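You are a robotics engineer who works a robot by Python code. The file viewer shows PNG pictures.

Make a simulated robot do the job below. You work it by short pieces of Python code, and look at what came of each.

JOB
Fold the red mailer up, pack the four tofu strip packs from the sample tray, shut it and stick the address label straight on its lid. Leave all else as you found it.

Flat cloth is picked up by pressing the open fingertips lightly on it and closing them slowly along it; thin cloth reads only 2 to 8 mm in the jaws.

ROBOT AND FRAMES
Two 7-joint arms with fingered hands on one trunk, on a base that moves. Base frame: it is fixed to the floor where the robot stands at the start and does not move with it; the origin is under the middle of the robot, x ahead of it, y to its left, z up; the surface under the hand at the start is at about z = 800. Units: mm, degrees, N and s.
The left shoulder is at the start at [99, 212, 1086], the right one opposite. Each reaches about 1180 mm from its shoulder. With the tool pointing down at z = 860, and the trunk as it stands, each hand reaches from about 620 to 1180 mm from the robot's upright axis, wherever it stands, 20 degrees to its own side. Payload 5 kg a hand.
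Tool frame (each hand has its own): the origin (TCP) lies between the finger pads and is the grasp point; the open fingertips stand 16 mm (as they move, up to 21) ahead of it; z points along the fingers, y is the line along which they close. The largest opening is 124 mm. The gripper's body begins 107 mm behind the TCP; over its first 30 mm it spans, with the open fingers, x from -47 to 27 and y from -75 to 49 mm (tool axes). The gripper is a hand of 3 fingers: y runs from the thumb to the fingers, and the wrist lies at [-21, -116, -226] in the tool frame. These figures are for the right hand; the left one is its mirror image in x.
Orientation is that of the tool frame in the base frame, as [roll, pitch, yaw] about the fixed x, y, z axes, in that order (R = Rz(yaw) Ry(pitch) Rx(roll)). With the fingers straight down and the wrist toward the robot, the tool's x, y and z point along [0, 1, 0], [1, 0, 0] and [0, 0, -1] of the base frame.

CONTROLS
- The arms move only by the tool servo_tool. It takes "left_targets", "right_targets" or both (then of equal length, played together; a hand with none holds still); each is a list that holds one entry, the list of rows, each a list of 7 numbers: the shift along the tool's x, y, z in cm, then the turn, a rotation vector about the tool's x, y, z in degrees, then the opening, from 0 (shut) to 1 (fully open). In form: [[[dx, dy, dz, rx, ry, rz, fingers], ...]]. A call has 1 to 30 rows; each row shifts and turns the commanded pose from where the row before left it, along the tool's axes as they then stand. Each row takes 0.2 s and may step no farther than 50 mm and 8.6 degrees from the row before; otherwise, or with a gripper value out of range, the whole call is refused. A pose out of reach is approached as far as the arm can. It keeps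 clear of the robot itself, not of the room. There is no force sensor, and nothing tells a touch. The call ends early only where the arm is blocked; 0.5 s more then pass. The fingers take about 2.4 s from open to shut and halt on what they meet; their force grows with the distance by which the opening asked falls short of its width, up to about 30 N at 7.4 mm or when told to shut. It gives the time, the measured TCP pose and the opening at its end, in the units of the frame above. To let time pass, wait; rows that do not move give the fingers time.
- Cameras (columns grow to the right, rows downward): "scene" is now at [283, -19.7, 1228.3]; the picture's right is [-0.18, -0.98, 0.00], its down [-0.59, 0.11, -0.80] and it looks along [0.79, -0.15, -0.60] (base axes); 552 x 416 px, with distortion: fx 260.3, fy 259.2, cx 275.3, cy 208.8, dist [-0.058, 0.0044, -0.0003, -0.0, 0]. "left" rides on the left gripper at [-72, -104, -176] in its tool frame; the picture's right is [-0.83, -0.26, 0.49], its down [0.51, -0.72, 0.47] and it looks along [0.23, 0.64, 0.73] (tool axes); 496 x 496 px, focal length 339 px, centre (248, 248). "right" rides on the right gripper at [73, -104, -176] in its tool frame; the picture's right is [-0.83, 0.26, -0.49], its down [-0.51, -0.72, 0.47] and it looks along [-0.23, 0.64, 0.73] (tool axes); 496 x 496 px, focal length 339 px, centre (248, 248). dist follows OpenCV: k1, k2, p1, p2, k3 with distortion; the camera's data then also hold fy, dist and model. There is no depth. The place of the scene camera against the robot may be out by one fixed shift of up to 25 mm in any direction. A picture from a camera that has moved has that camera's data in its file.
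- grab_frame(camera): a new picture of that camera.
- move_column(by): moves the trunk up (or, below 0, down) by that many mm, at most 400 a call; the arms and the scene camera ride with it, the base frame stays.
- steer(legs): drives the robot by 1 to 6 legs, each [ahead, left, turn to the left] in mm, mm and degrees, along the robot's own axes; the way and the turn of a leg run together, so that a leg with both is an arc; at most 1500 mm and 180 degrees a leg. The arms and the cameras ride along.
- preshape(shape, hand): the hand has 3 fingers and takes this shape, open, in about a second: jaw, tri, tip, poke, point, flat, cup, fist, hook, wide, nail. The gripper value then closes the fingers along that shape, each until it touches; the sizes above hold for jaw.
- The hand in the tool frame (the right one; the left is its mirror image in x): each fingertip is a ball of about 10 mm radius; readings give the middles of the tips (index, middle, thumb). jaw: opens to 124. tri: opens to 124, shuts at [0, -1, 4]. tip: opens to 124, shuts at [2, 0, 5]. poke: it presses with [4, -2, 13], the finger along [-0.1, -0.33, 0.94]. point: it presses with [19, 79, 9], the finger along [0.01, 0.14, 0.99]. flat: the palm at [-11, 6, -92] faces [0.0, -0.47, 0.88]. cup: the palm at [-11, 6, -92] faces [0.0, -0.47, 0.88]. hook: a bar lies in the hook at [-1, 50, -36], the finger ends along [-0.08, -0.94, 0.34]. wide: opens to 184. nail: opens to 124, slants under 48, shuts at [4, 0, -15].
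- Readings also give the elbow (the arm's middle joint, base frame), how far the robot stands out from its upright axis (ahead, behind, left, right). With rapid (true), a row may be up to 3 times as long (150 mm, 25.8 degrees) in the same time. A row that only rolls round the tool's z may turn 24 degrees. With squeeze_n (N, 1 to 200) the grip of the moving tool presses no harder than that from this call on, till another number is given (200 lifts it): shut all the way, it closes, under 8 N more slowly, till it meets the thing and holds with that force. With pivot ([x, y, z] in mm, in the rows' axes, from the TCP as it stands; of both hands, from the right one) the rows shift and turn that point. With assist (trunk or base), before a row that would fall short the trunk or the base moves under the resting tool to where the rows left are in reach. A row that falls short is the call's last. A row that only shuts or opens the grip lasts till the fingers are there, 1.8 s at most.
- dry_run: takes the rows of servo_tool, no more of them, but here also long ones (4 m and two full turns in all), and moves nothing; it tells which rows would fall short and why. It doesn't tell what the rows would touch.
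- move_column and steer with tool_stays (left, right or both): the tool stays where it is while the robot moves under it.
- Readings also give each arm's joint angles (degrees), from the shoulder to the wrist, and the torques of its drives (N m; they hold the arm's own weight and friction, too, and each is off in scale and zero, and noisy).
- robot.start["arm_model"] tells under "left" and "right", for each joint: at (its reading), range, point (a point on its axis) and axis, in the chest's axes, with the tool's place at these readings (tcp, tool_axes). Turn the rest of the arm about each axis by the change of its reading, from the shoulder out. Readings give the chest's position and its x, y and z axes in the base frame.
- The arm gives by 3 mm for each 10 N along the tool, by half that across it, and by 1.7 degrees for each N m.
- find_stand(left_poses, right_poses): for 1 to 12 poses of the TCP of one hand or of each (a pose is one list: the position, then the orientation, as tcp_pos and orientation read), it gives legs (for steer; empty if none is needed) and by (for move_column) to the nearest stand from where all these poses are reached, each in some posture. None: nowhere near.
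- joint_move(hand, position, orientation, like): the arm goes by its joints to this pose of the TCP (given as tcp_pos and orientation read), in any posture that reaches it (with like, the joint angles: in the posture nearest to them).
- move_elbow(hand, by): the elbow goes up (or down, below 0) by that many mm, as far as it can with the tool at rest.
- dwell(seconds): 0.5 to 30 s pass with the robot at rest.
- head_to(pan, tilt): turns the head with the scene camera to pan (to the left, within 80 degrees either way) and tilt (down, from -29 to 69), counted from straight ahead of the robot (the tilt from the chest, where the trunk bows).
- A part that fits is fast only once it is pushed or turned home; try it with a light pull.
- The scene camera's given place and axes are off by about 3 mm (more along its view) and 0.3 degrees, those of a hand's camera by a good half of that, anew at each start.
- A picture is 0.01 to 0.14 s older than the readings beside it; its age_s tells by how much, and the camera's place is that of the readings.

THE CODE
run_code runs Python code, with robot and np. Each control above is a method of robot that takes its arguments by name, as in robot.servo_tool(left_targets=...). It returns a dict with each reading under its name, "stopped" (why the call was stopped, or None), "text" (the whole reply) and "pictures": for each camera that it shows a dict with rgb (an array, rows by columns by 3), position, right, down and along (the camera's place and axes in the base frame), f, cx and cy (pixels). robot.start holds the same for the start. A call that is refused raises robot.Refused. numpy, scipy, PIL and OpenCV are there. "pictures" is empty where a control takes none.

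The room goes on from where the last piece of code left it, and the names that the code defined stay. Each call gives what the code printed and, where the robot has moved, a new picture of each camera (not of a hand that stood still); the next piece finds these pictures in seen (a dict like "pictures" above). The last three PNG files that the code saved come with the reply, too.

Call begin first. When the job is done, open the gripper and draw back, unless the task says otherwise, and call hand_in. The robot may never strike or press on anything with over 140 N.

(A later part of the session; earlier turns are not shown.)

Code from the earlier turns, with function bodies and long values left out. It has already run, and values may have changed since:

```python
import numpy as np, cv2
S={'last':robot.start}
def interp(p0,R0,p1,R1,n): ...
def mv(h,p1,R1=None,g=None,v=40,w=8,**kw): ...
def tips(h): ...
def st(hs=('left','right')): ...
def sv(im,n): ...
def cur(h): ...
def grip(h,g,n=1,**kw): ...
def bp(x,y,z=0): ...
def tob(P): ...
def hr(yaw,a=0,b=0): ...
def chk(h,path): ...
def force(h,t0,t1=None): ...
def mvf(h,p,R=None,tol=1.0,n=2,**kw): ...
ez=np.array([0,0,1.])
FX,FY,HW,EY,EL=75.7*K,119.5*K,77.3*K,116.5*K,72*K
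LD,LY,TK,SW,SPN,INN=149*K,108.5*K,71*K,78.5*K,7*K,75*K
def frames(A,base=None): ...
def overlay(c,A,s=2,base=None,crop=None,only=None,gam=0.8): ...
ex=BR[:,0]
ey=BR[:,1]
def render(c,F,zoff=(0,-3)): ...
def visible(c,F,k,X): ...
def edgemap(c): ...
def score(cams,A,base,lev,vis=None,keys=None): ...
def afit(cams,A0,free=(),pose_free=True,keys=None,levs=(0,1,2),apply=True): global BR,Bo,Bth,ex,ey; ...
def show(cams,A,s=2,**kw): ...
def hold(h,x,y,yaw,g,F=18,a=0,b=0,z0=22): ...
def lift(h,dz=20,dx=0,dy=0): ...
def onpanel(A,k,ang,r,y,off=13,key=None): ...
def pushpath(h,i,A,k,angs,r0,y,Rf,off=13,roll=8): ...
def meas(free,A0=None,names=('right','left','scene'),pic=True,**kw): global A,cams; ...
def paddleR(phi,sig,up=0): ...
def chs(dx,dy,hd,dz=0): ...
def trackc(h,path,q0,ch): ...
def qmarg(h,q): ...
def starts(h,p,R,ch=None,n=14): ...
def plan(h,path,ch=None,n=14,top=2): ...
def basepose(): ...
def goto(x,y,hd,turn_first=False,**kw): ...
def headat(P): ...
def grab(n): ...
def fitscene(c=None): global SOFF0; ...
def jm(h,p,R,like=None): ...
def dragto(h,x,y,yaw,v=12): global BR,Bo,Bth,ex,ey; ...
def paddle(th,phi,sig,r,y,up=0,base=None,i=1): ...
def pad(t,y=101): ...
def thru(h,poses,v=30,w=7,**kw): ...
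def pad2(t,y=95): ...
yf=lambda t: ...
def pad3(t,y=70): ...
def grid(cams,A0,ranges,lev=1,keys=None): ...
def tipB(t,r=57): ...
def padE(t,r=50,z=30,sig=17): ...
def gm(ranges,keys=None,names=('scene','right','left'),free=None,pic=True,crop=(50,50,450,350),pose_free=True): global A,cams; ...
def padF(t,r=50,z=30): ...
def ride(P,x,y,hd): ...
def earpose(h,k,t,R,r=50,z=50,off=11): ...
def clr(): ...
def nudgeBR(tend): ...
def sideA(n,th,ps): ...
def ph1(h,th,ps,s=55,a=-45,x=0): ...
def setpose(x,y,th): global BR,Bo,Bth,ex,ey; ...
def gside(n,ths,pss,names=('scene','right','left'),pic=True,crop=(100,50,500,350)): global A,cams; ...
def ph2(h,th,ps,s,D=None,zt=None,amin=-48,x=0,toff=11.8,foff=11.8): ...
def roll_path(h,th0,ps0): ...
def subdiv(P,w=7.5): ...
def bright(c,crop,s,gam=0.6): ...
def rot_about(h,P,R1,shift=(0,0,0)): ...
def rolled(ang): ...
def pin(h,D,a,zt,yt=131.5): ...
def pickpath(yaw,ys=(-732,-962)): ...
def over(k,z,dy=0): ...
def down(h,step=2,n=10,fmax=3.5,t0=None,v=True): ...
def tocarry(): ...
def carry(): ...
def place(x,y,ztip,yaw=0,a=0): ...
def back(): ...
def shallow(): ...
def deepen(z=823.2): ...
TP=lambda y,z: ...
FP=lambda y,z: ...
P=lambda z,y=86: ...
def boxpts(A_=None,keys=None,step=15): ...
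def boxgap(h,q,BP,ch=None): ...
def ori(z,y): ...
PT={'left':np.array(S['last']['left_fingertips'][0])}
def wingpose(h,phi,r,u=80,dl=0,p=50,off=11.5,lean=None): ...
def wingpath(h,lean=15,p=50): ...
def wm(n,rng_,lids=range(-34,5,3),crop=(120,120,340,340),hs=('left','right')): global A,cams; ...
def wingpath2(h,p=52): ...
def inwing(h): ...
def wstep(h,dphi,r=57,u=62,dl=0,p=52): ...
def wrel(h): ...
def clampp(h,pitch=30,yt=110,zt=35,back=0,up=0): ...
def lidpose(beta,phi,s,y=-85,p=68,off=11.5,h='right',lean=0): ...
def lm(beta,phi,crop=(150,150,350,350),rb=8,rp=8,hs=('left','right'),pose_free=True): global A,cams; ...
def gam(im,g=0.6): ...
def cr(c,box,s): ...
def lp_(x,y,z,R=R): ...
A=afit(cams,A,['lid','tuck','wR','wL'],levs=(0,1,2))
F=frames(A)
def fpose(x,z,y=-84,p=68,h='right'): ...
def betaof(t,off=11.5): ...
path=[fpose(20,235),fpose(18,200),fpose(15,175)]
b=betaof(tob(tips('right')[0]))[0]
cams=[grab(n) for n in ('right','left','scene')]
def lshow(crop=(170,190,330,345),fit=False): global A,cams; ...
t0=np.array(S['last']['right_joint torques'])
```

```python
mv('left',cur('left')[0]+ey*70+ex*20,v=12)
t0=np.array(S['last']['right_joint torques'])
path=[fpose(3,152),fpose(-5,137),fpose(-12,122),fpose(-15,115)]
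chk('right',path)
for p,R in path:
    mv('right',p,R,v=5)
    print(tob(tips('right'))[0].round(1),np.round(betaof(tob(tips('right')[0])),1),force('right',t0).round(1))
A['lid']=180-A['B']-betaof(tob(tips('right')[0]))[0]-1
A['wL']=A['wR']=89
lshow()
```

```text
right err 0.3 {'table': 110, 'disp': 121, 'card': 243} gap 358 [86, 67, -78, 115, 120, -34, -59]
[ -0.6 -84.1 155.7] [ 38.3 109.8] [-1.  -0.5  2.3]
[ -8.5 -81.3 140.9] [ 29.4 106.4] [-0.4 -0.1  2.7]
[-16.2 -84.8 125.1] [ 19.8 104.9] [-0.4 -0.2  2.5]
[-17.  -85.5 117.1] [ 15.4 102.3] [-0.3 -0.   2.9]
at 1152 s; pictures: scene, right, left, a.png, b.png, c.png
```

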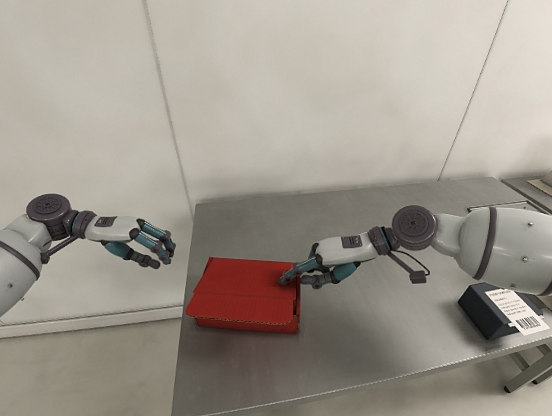

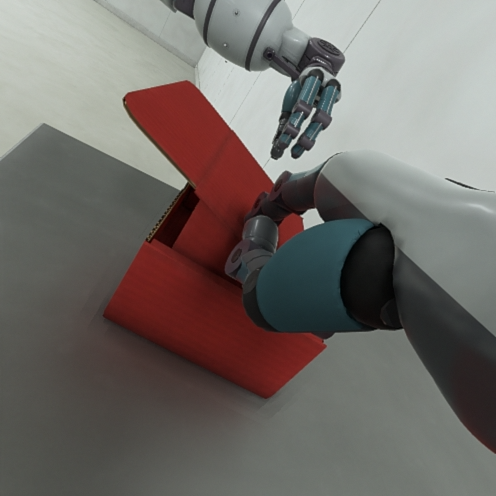

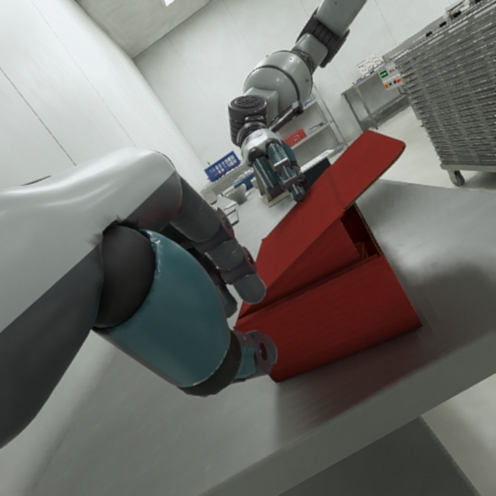

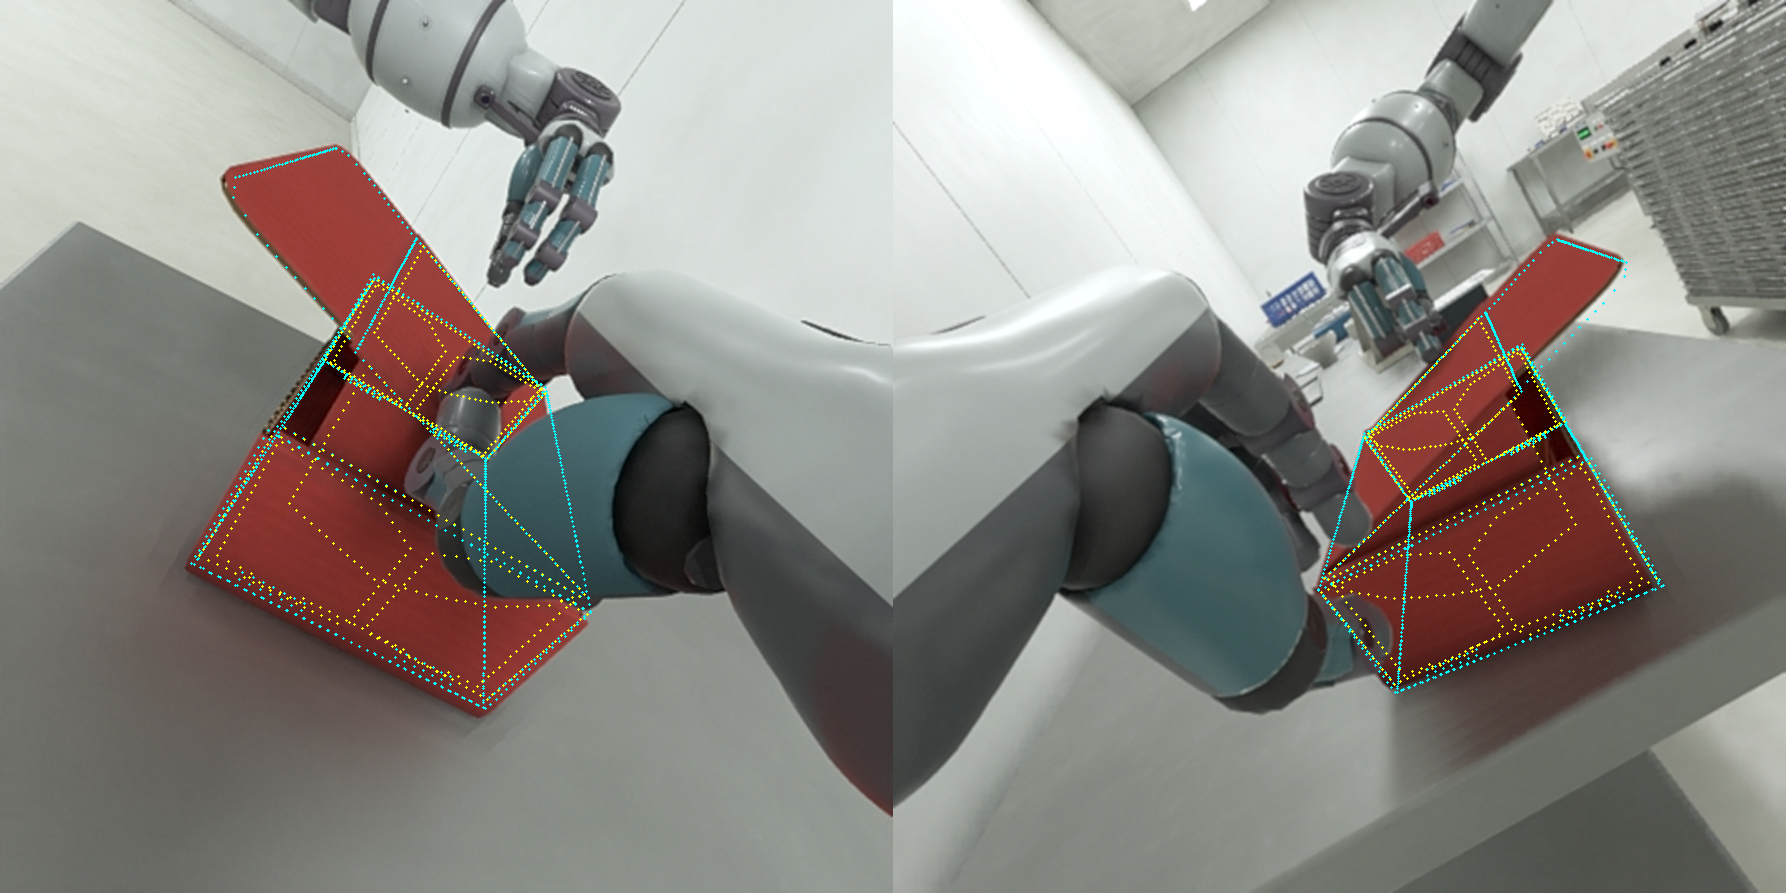

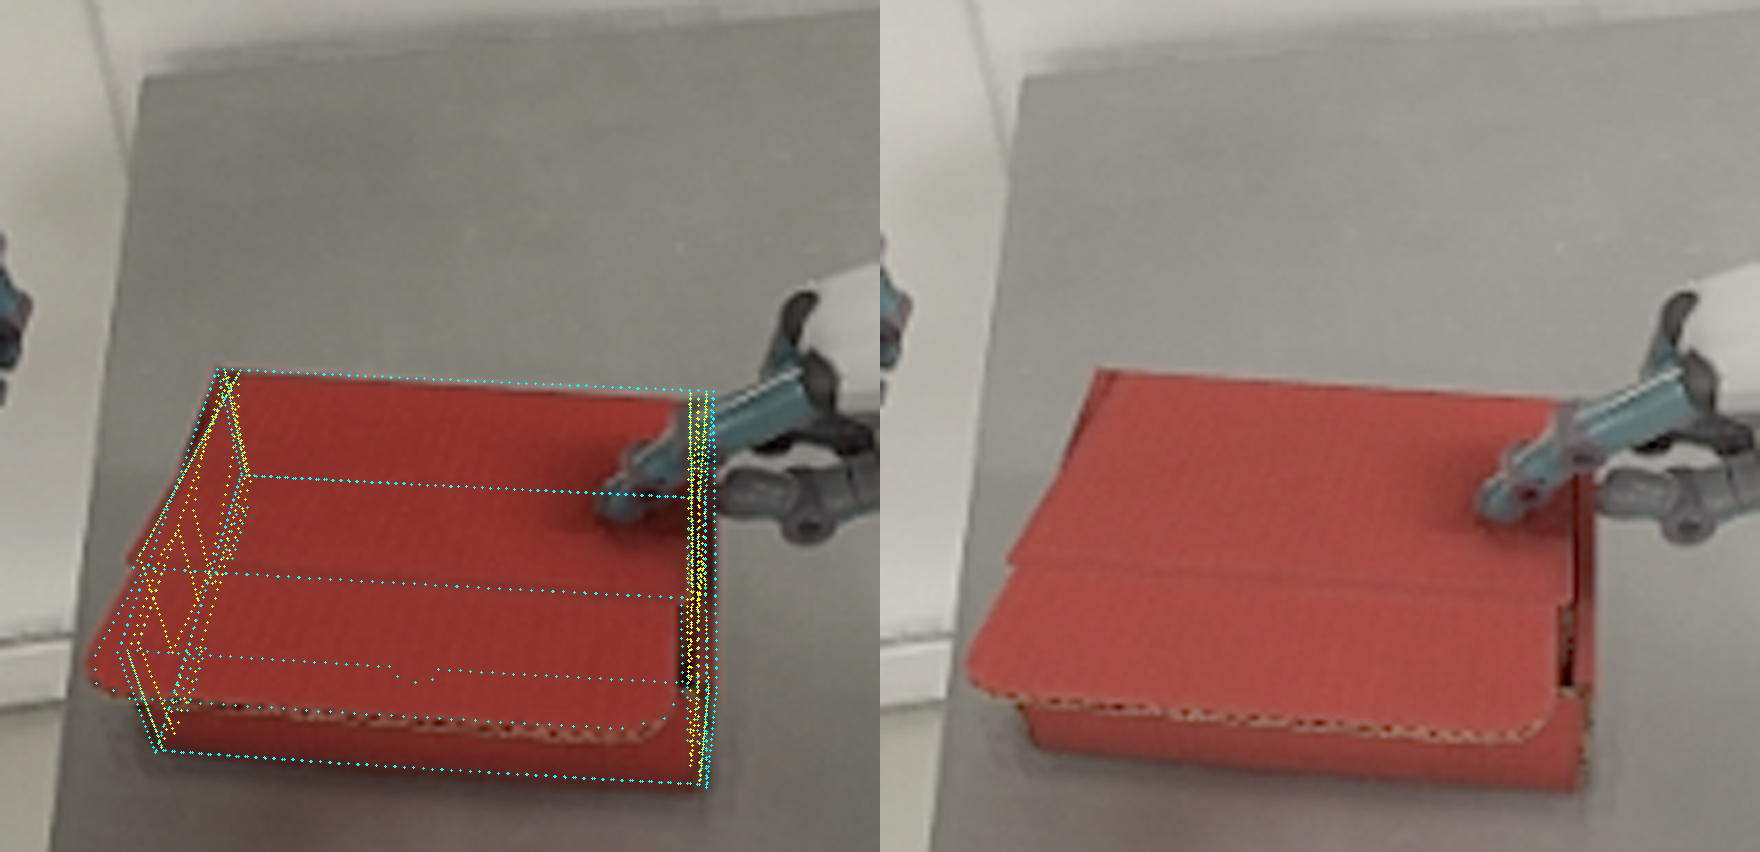

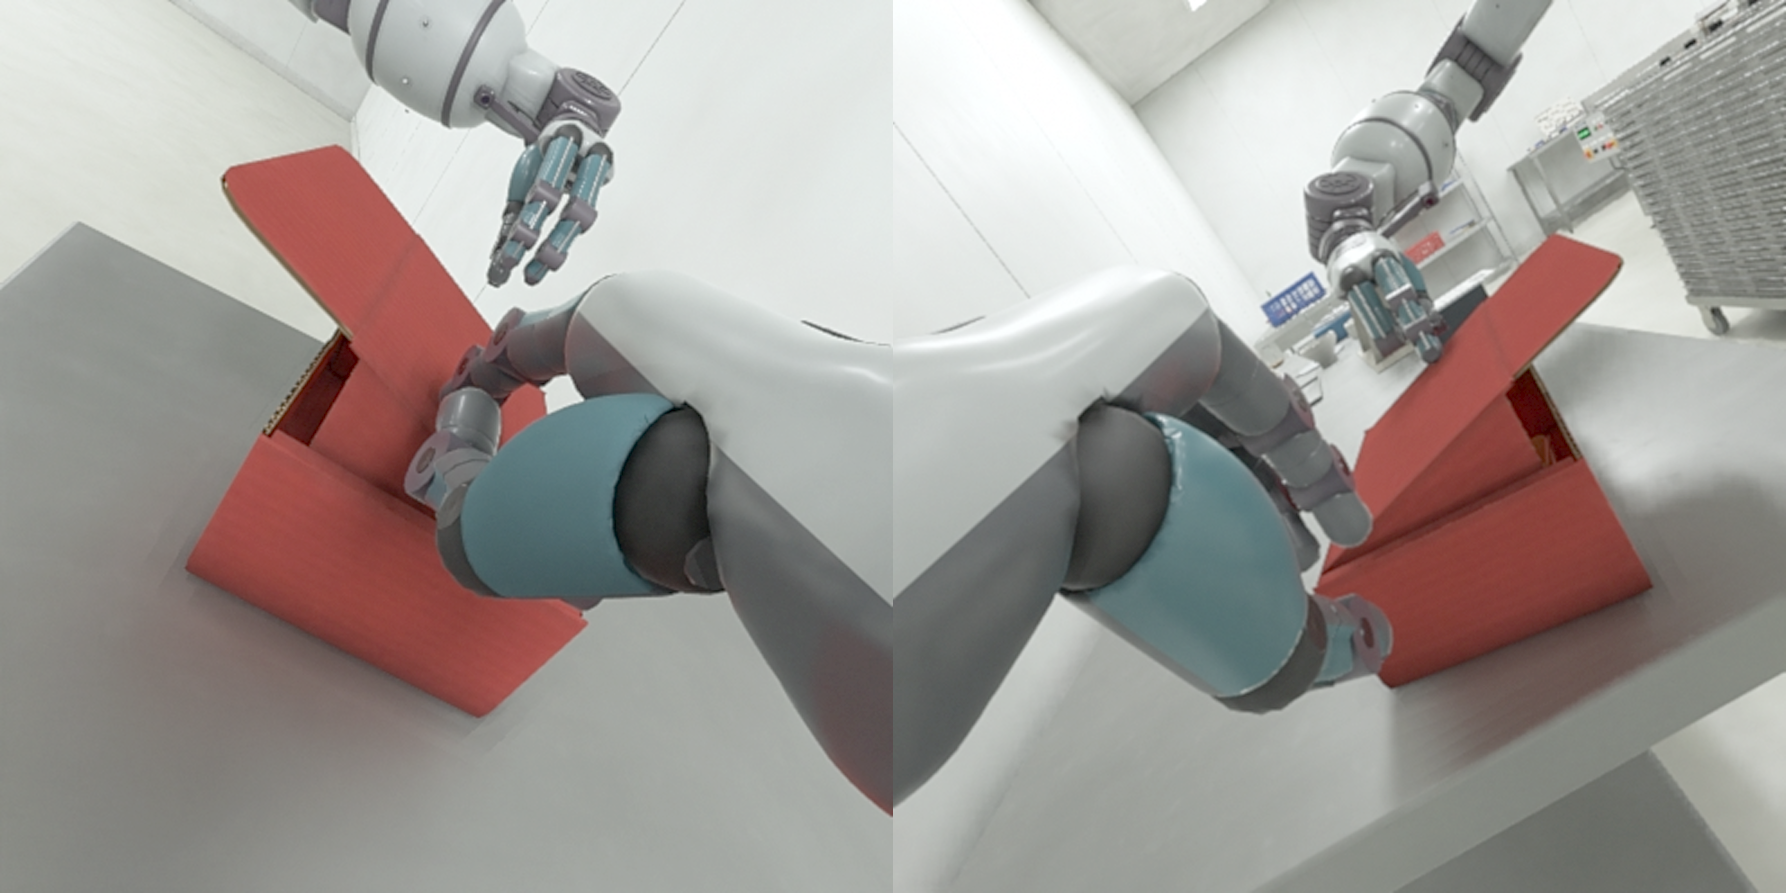

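```python
t0=np.array(S['last']['right_joint torques'])
for z in (104,97,93,90):
    mv('right',*fpose(-18,z),v=4)
    f=force('right',t0); print(tob(tips('right'))[[0,2]].round(1).tolist(),np.round(betaof(tob(tips('right')[0])),1),f.round(1))
    if f[2]>4: break
A['lid']=180-A['B']-betaof(tob(tips('right')[0]))[0]
lshow(fit=True)
```

```text
[[-20.5, -85.3, 105.7], [-24.4, -133.8, 121.0]] [  8.7 102. ] [ 0.7  0.5 -1.2]
[[-21.8, -84.3, 102.6], [-25.4, -133.3, 116.5]] [  6.9 102.5] [-0.4  0.2 -0.9]
[[-21.5, -83.2, 98.5], [-24.9, -134.0, 112.7]] [  4.6 101.4] [-1.1 -1.4  0.8]
[[-21.1, -83.0, 93.6], [-24.4, -133.8, 107.8]] [  1.8 100.1] [-0.8 -0.7 -0.7]
shift [-2.  -2.  -1.3] {} score 1319
Bo [847.5 188.5 801.5] -14.6
at 1155 s; pictures: scene, right, a.png, b.png, c.png
```

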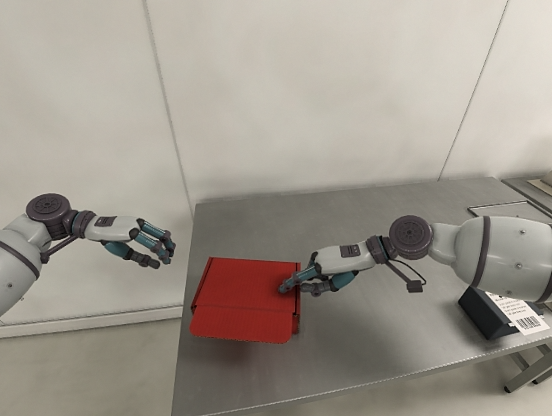

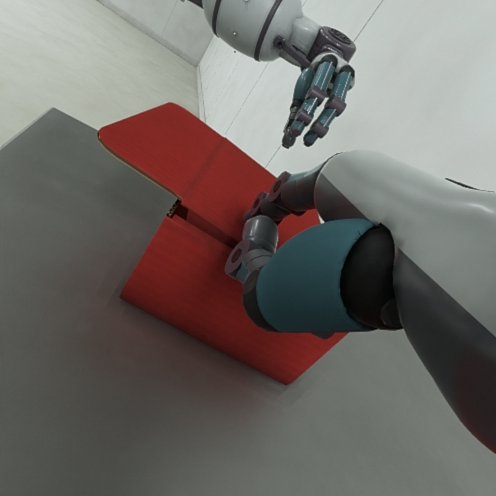

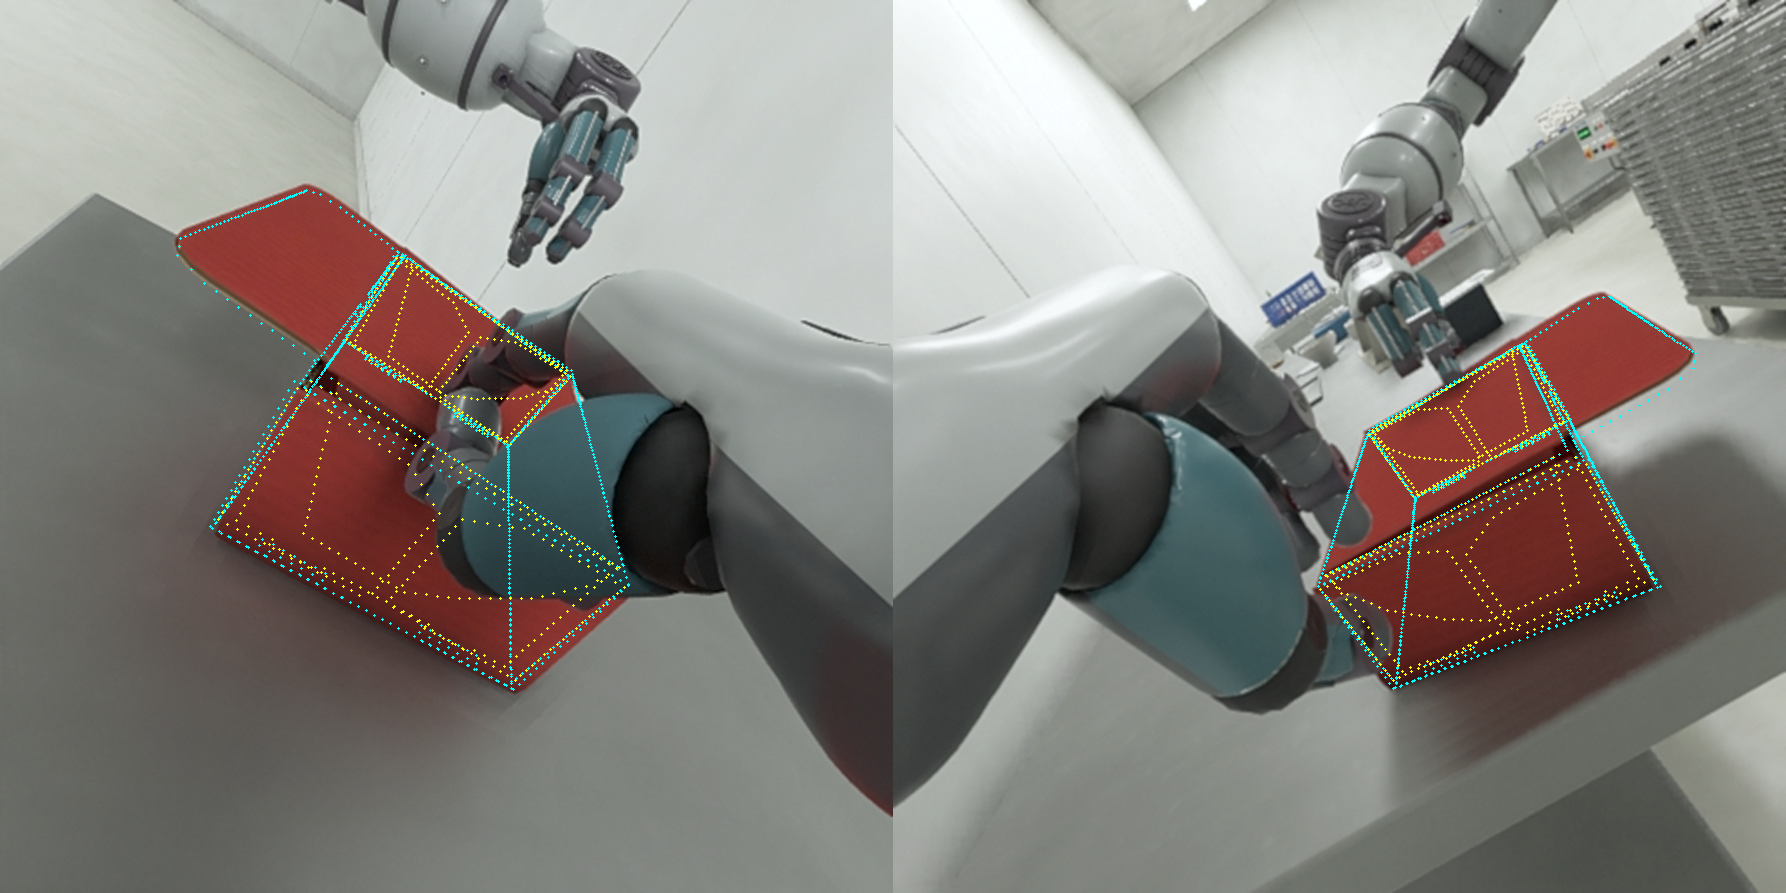

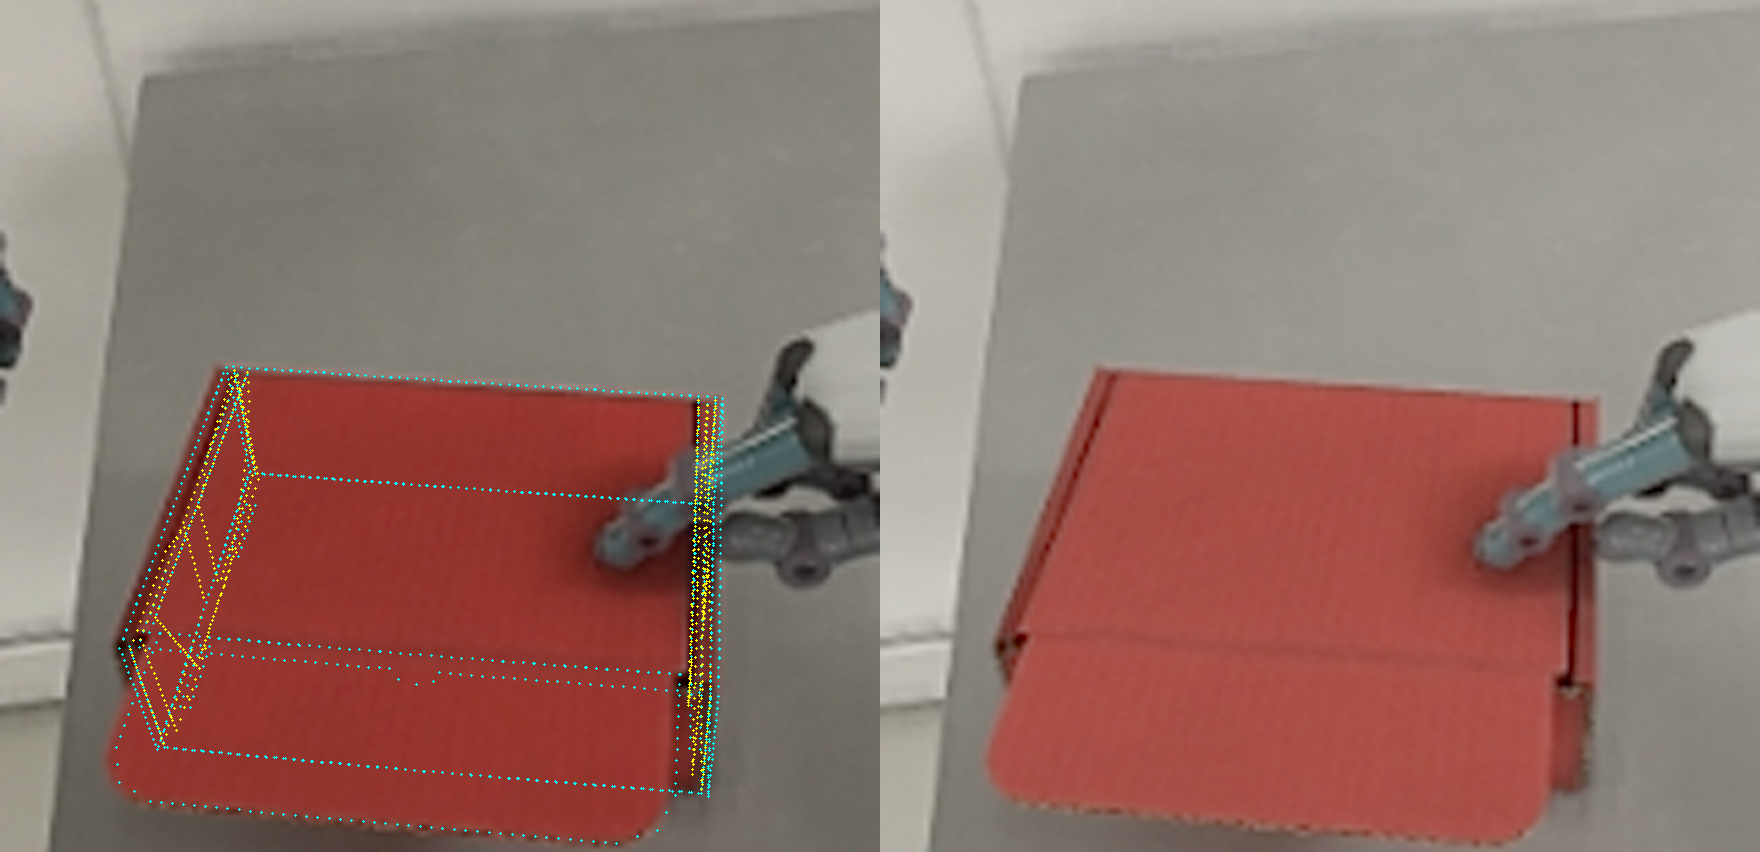

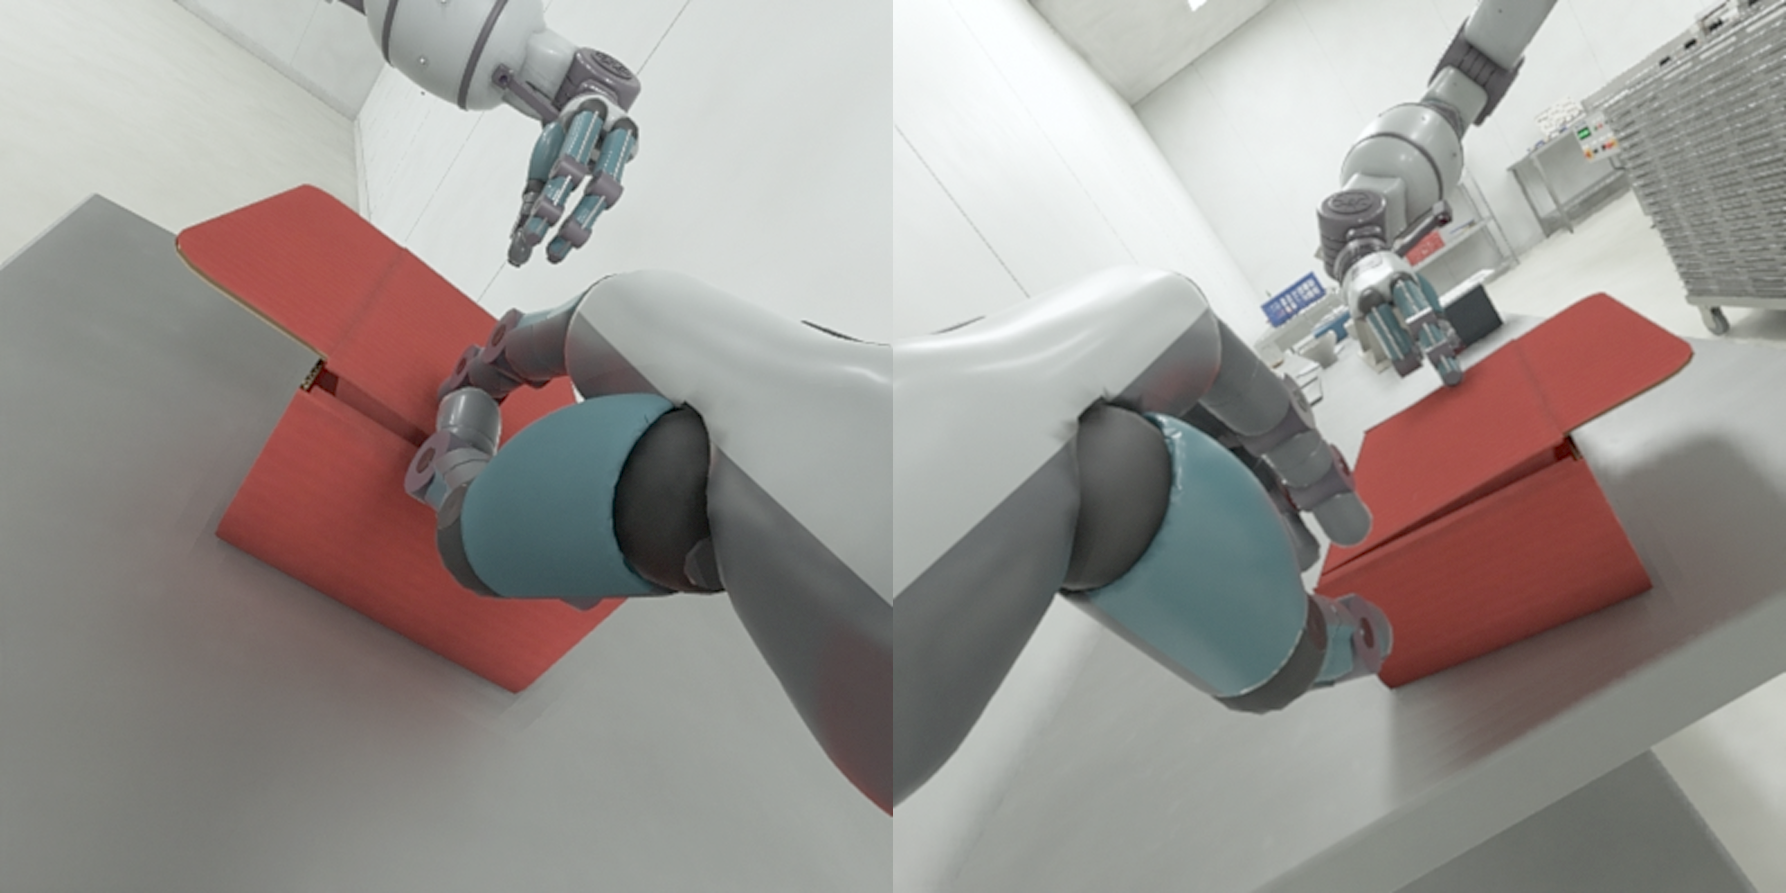

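```python
setpose(847.8,189.6,-14.0)
thru('right',[fpose(-19,110),fpose(-12,135),fpose(-5,160),fpose(0,200)],v=8)
cams=[grab(n) for n in ('right','left','scene')]
A=grid(cams,A,{'lid':list(np.arange(50,92,2.)),'tuck':[-6,-3,0,3]},keys=['lid','tuck','wL','wR'])
A=afit(cams,A,['lid','tuck'],levs=(1,2))
print('beta',180-A['B']-A['lid'],A)
lshow()
```

```text
[(509, (np.float64(66.0), 0)), (499, (np.float64(66.0), 3)), (493, (np.float64(66.0), -3)), (474, (np.float64(68.0), -6))]
shift [-0.4 -2.7 -0.5] {'lid': 66.0, 'tuck': 0.0} score 1626
Bo [847.4 186.9 801.5] -14.5
beta 26.0 {'F': 90.6, 'B': 88.0, 'lid': 66.0, 'wL': 89.0, 'wR': 89.0, 'tuck': 0.0, 'eBL': 92.0, 'eFL': 87.9, 'eFR': 91.0, 'eBR': 91.0, 'L': 90.0, 'sL': 90.0, 'iL': 90.0, 'R': 90.0, 'sR': 90.0, 'iR': 90.0}
at 1159 s; pictures: scene, right, a.png, b.png, c.png
```

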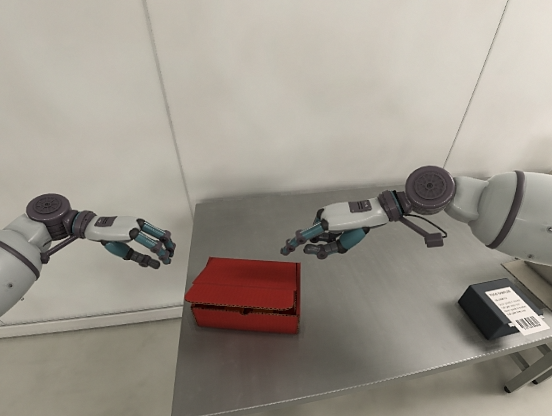

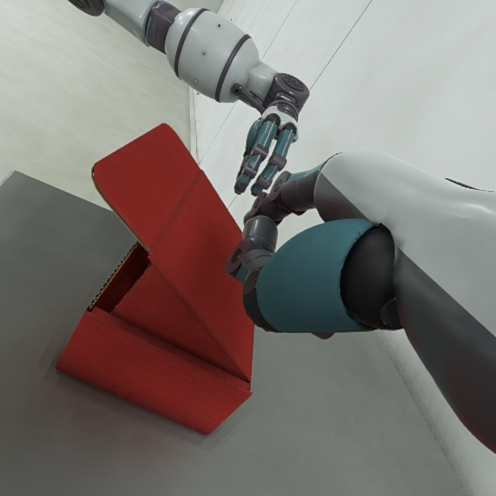

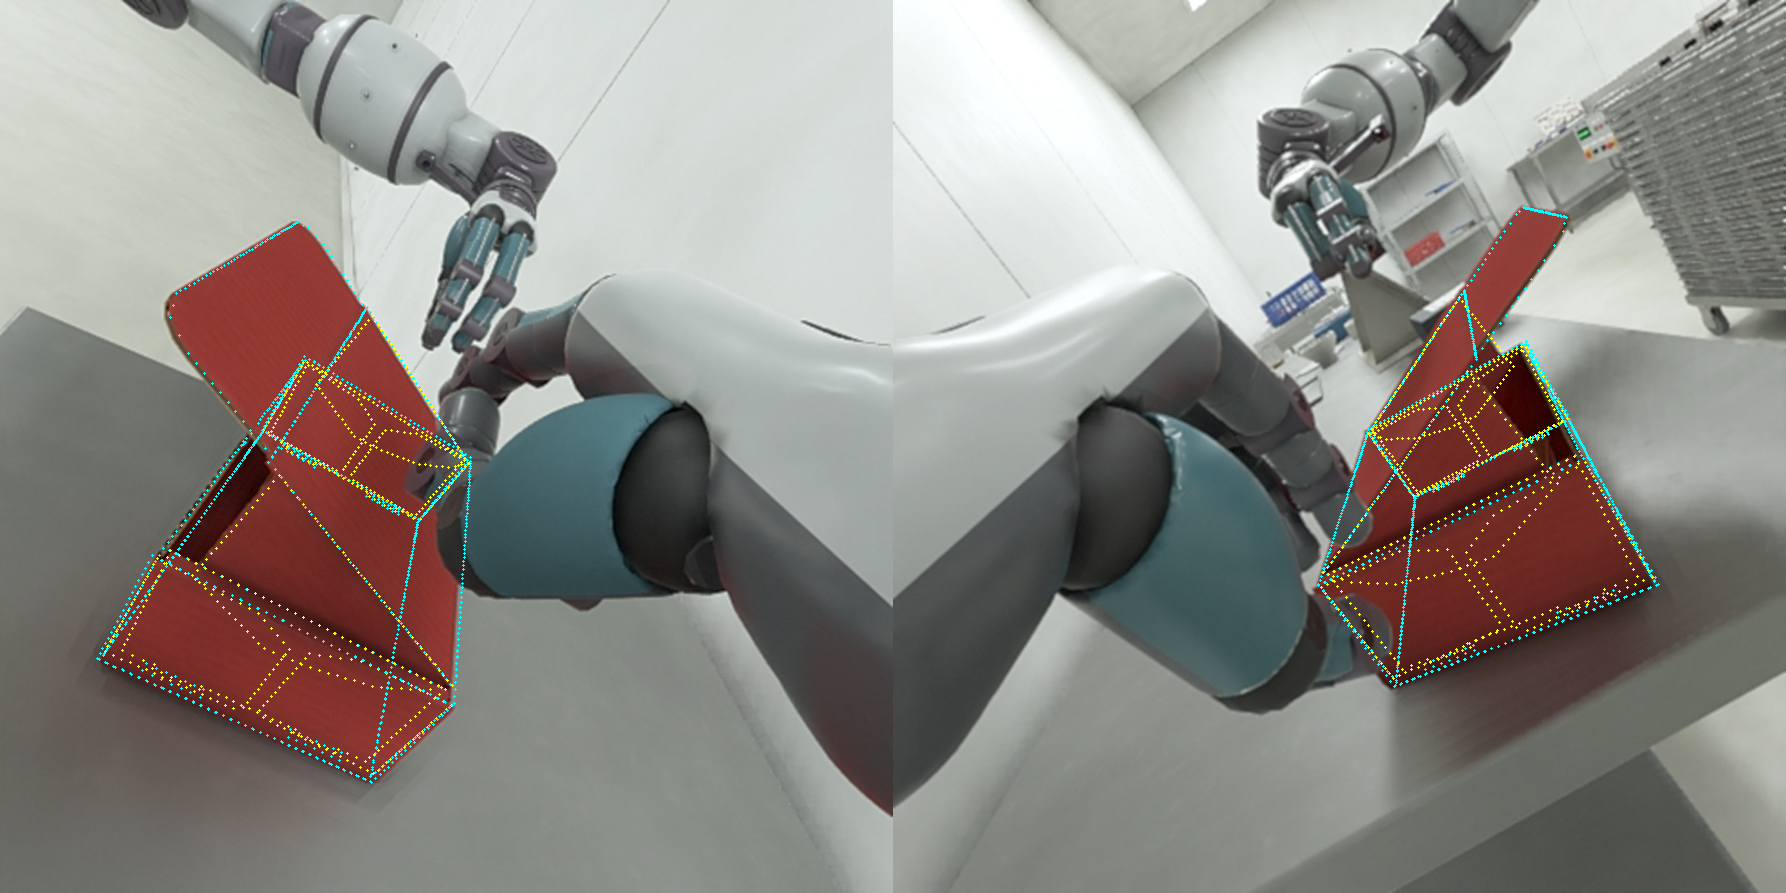

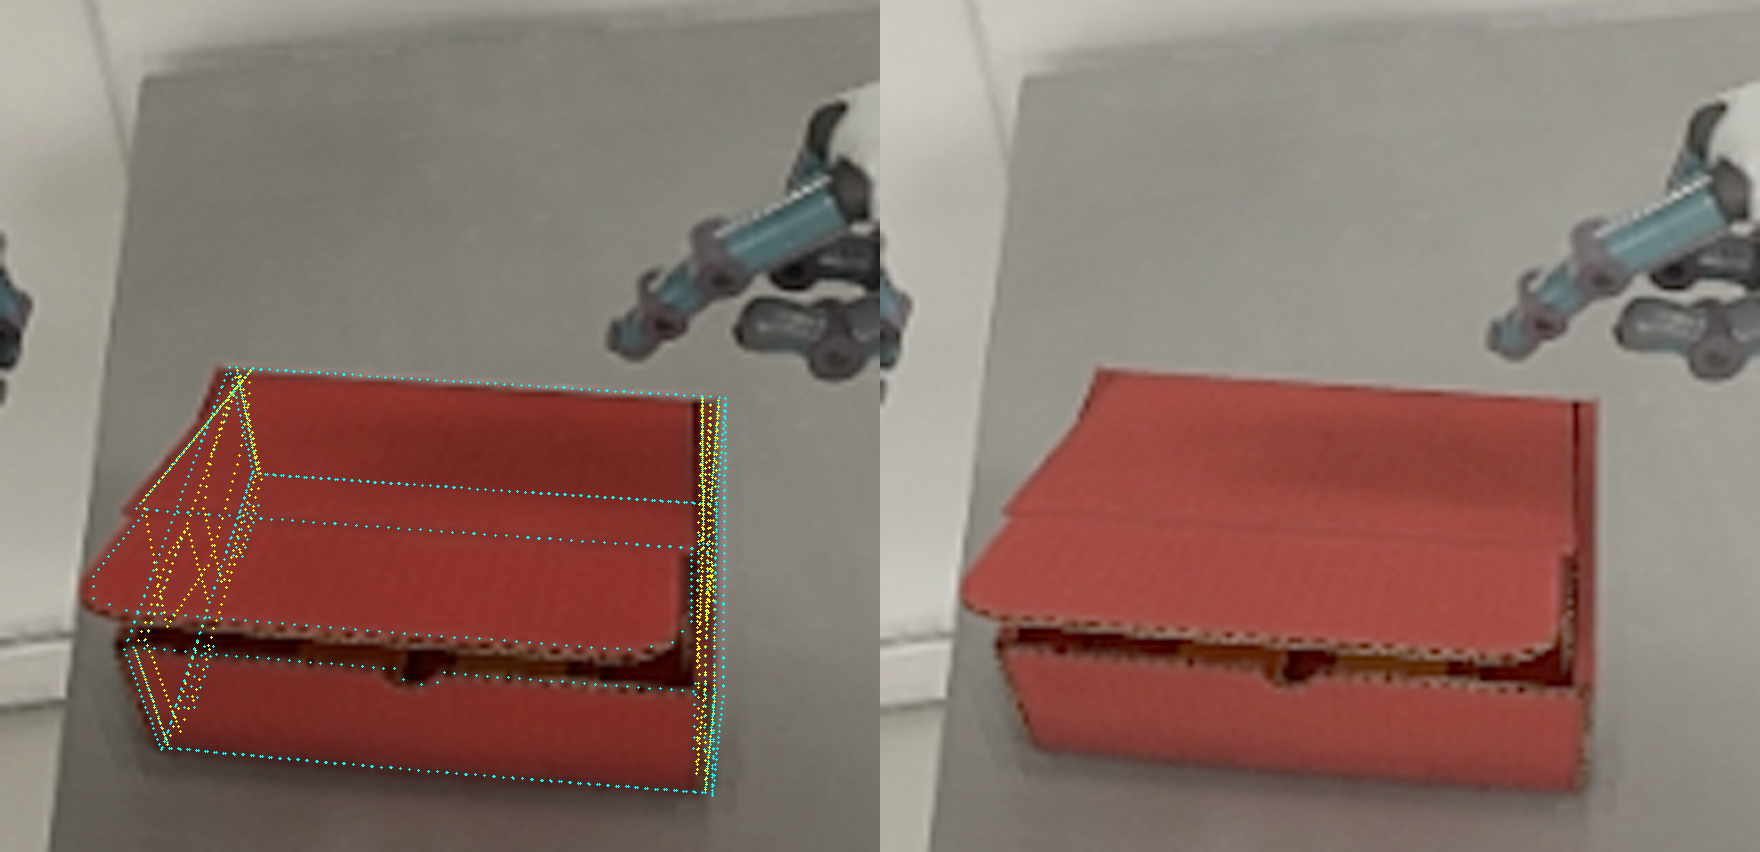

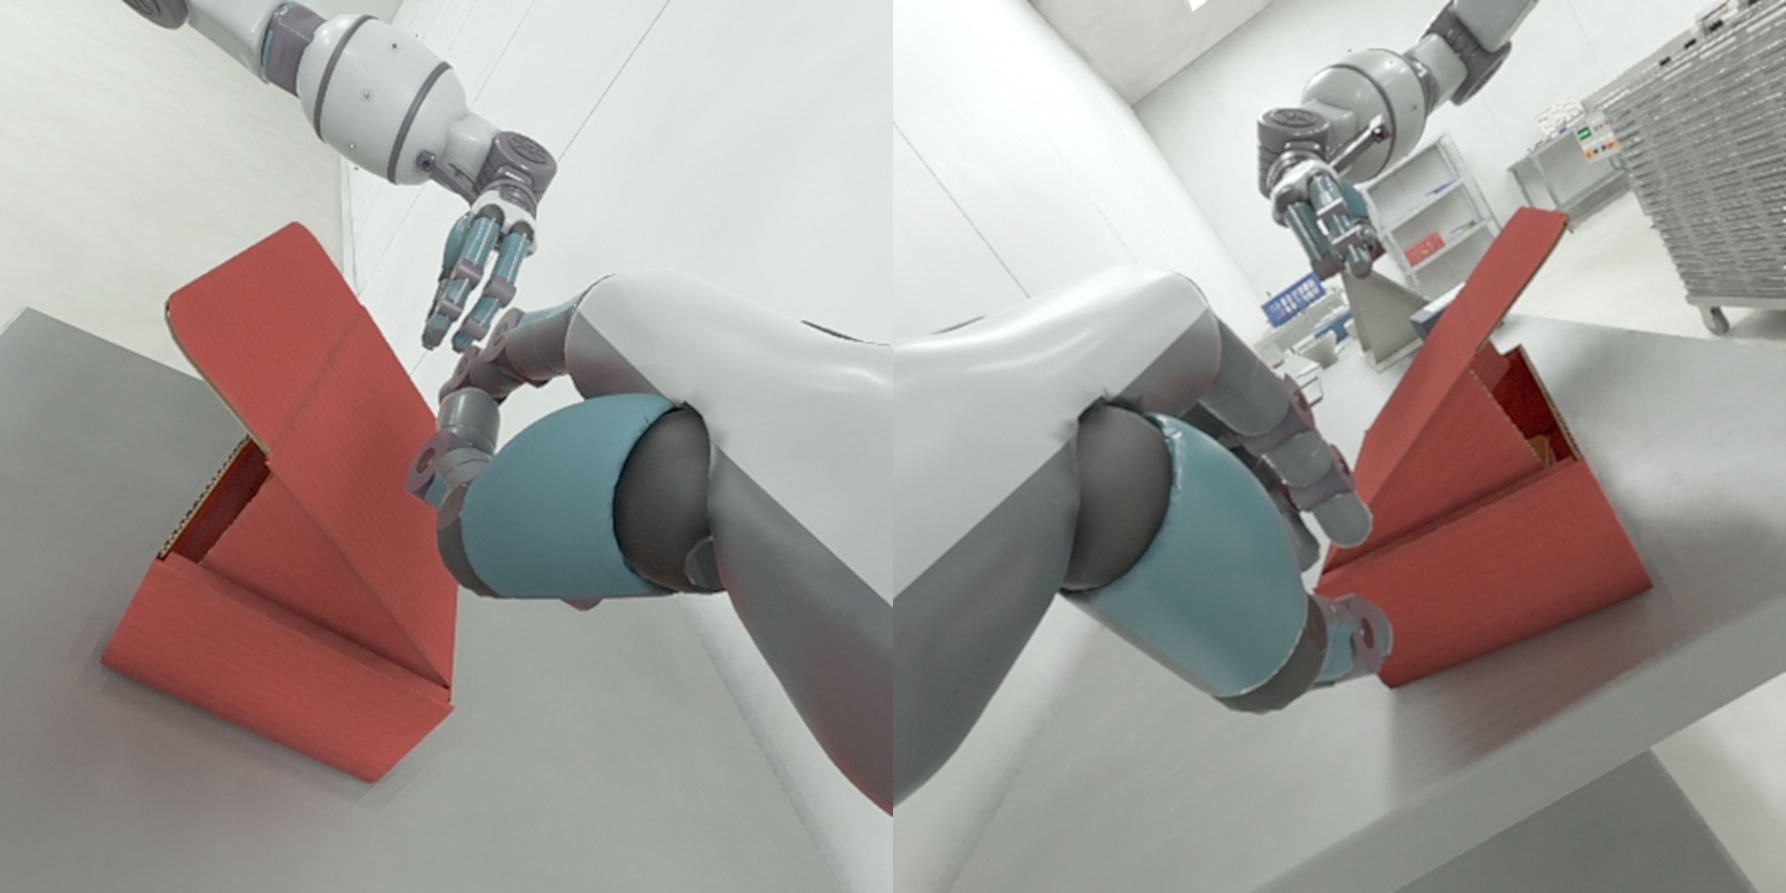

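```python
setpose(847.8,189.0,-14.2)
Rb=hr(-86,0,-12); JT=np.array([[-9,71,4],[16,72,5],[0,-72,2]],float)
def backp(x,z=60,yc=-25,R=None):
    R=Rb if R is None else R
    m=(JT[0]+JT[2])/2
    return bp(x,yc,z)-R@m,R
p,R=backp(91)
print('tips',tob(p+JT@R.T).round(1),'wrist',tob(p+R@[21,-116,-226]).round(),'cam',tob(p+R@[-72,-104,-176]).round())
pl,Rl=cur('left')
LP=[(pl+ez*70+ex*60,Rl),backp(125,170),backp(110,60),backp(91)]
pp=[];a=(pl,Rl)
for e in LP: pp+=interp(a[0],a[1],e[0],e[1],6); a=e
chk('left',pp)
from scipy.optimize import brentq
Hx,Hz=FX+HW*np.cos(np.radians(A['B'])),HW*np.sin(np.radians(A['B']))
print(Hx,Hz)
def geo(beta,phi):
    b,a=np.radians(beta),np.radians(beta-phi)
    C=np.array([Hx-LD*np.cos(b),Hz+LD*np.sin(b)]); u=np.array([-np.cos(a),np.sin(a)]); n=np.array([np.sin(a),np.cos(a)])
    return C,u,n
Eo=np.array([-77.2,78.])
def bcon(phi): 
    return brentq(lambda b:(geo(b,phi)[0]-Eo)@geo(b,phi)[2]-1.5,-3,40)
for phi in (0,15,30,45,55,65,70,75,80,85,90):
    b=bcon(phi); C,u,n=geo(b,phi); print(phi,round(b,1),'d',round((Eo-C)@u,1),'ball',(C+52*u+11.5*n).round(1))
for b,phi in ((12,72),(16,78),(20,85),(25,95),(28,102),(29.5,107),(29.5,109)):
    C,u,n=geo(b,phi); print(b,phi,'tip',(C+71.6*u).round(1),'ball',(C+48*u+11.5*n).round(1))
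```

```text
tips [[ 91.4 -96.6  60. ]
 [115.6 -96.   53.8]
 [ 90.6  46.6  60. ]] wrist [155.  95. 279.] cam [ 55.  76. 249.]
left err 0.3 {'table': 109, 'disp': 456, 'card': 680} gap 110 [91, 24, -69, 78, 101, -78, -49]
79.02491294386415 77.8709342160047
0 0.6 d 6.0 ball [-123.    91.5]
15 1.2 d 6.6 ball [-124.4   79.8]
30 1.9 d 7.7 ball [-122.4   68.7]
45 3.0 d 9.7 ball [-117.3   59.4]
55 4.0 d 12.0 ball [-112.5   55.1]
65 5.5 d 15.8 ball [-106.8   53.4]
70 6.7 d 18.7 ball [-103.8   54.1]
75 8.3 d 22.7 ball [-100.7   56.2]
80 10.5 d 28.4 ball [-97.6  60.5]
85 13.6 d 36.6 ball [-94.4  67.5]
90 17.9 d 47.9 ball [-90.8  78.1]
12 72 tip [-103.7   47.1] ball [-101.8   73.3]
16 78 tip [-99.   56.1] ball [-98.   82.3]
20 85 tip [-92.4  64.3] ball [-92.8  90.6]
25 95 tip [-81.6  74.1] ball [-84.3 100.2]
28 102 tip [-73.3  79.6] ball [-77.9 105.4]
29.5 107 tip [-67.2  81.9] ball [-73.3 107.5]
29.5 109 tip [-64.7  81.4] ball [-71.8 106.7]
at 1159 s; pictures: none, as the robot has not moved
```

```python
def tk(beta,phi,s,off=11.5,y=-84,p=68):
    C,u,n=geo(beta,phi); q=C+s*u+off*n
    return fpose(q[0],q[1],y,p)
P1=[tk(26,0,56,30),tk(26,0,56),tk(13,2,54),tk(0.8,4,53)]+[tk(bcon(f),f,52) for f in (15,30,45,55,65,70)]
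P2=[tk(12,74,50),tk(16,80,49),tk(20,87,48),tk(25,96,48),tk(28,103,48),tk(29.5,107,48)]
chk('right',[fpose(-50,215)]+P1+P2)
thru('right',[fpose(-50,220),P1[0]],v=20)
grip('left',1.0)
thru('left',LP[:2],v=30); mvf('left',*backp(112,70),v=20); 
print(tob(tips('left')).round(1)); st(); print(clr())
lshow()
```

```text
right err 0.2 {'table': 48, 'disp': 86, 'card': 264} gap 364 [84, 71, -82, 124, 114, -28, -53]
[[112.7 -95.8  70.8]
 [135.4 -95.7  64.4]
 [112.1  48.5  71. ]]
left [955.4 136.5 874. ] [179.9  12.1 -10.1] w 118.3 jaw q [93, 22, -69, 74, 102, -80, -50] el [ 723.  543. 1069.] tips [[933.6, 68.5, 872.3], [955.6, 63.0, 865.9], [968.3, 208.5, 872.5]]
right [735.4  55.6 970.1] [157.8  -0.3 166.1] w 119.0 point q [92, 75, -79, 131, 113, -32, -43] el [ 430. -474. 1188.] tips [[734.0, 129.7, 998.9], [741.3, 18.7, 1031.0], [718.7, 82.7, 1014.4]]
t 1171.7 stopped None
{'left': {'table': 119, 'disp': 459, 'card': 680}, 'right': {'table': 191, 'disp': 187, 'card': 290}}
None
at 1172 s; pictures: scene, right, left, a.png, b.png, c.png
```

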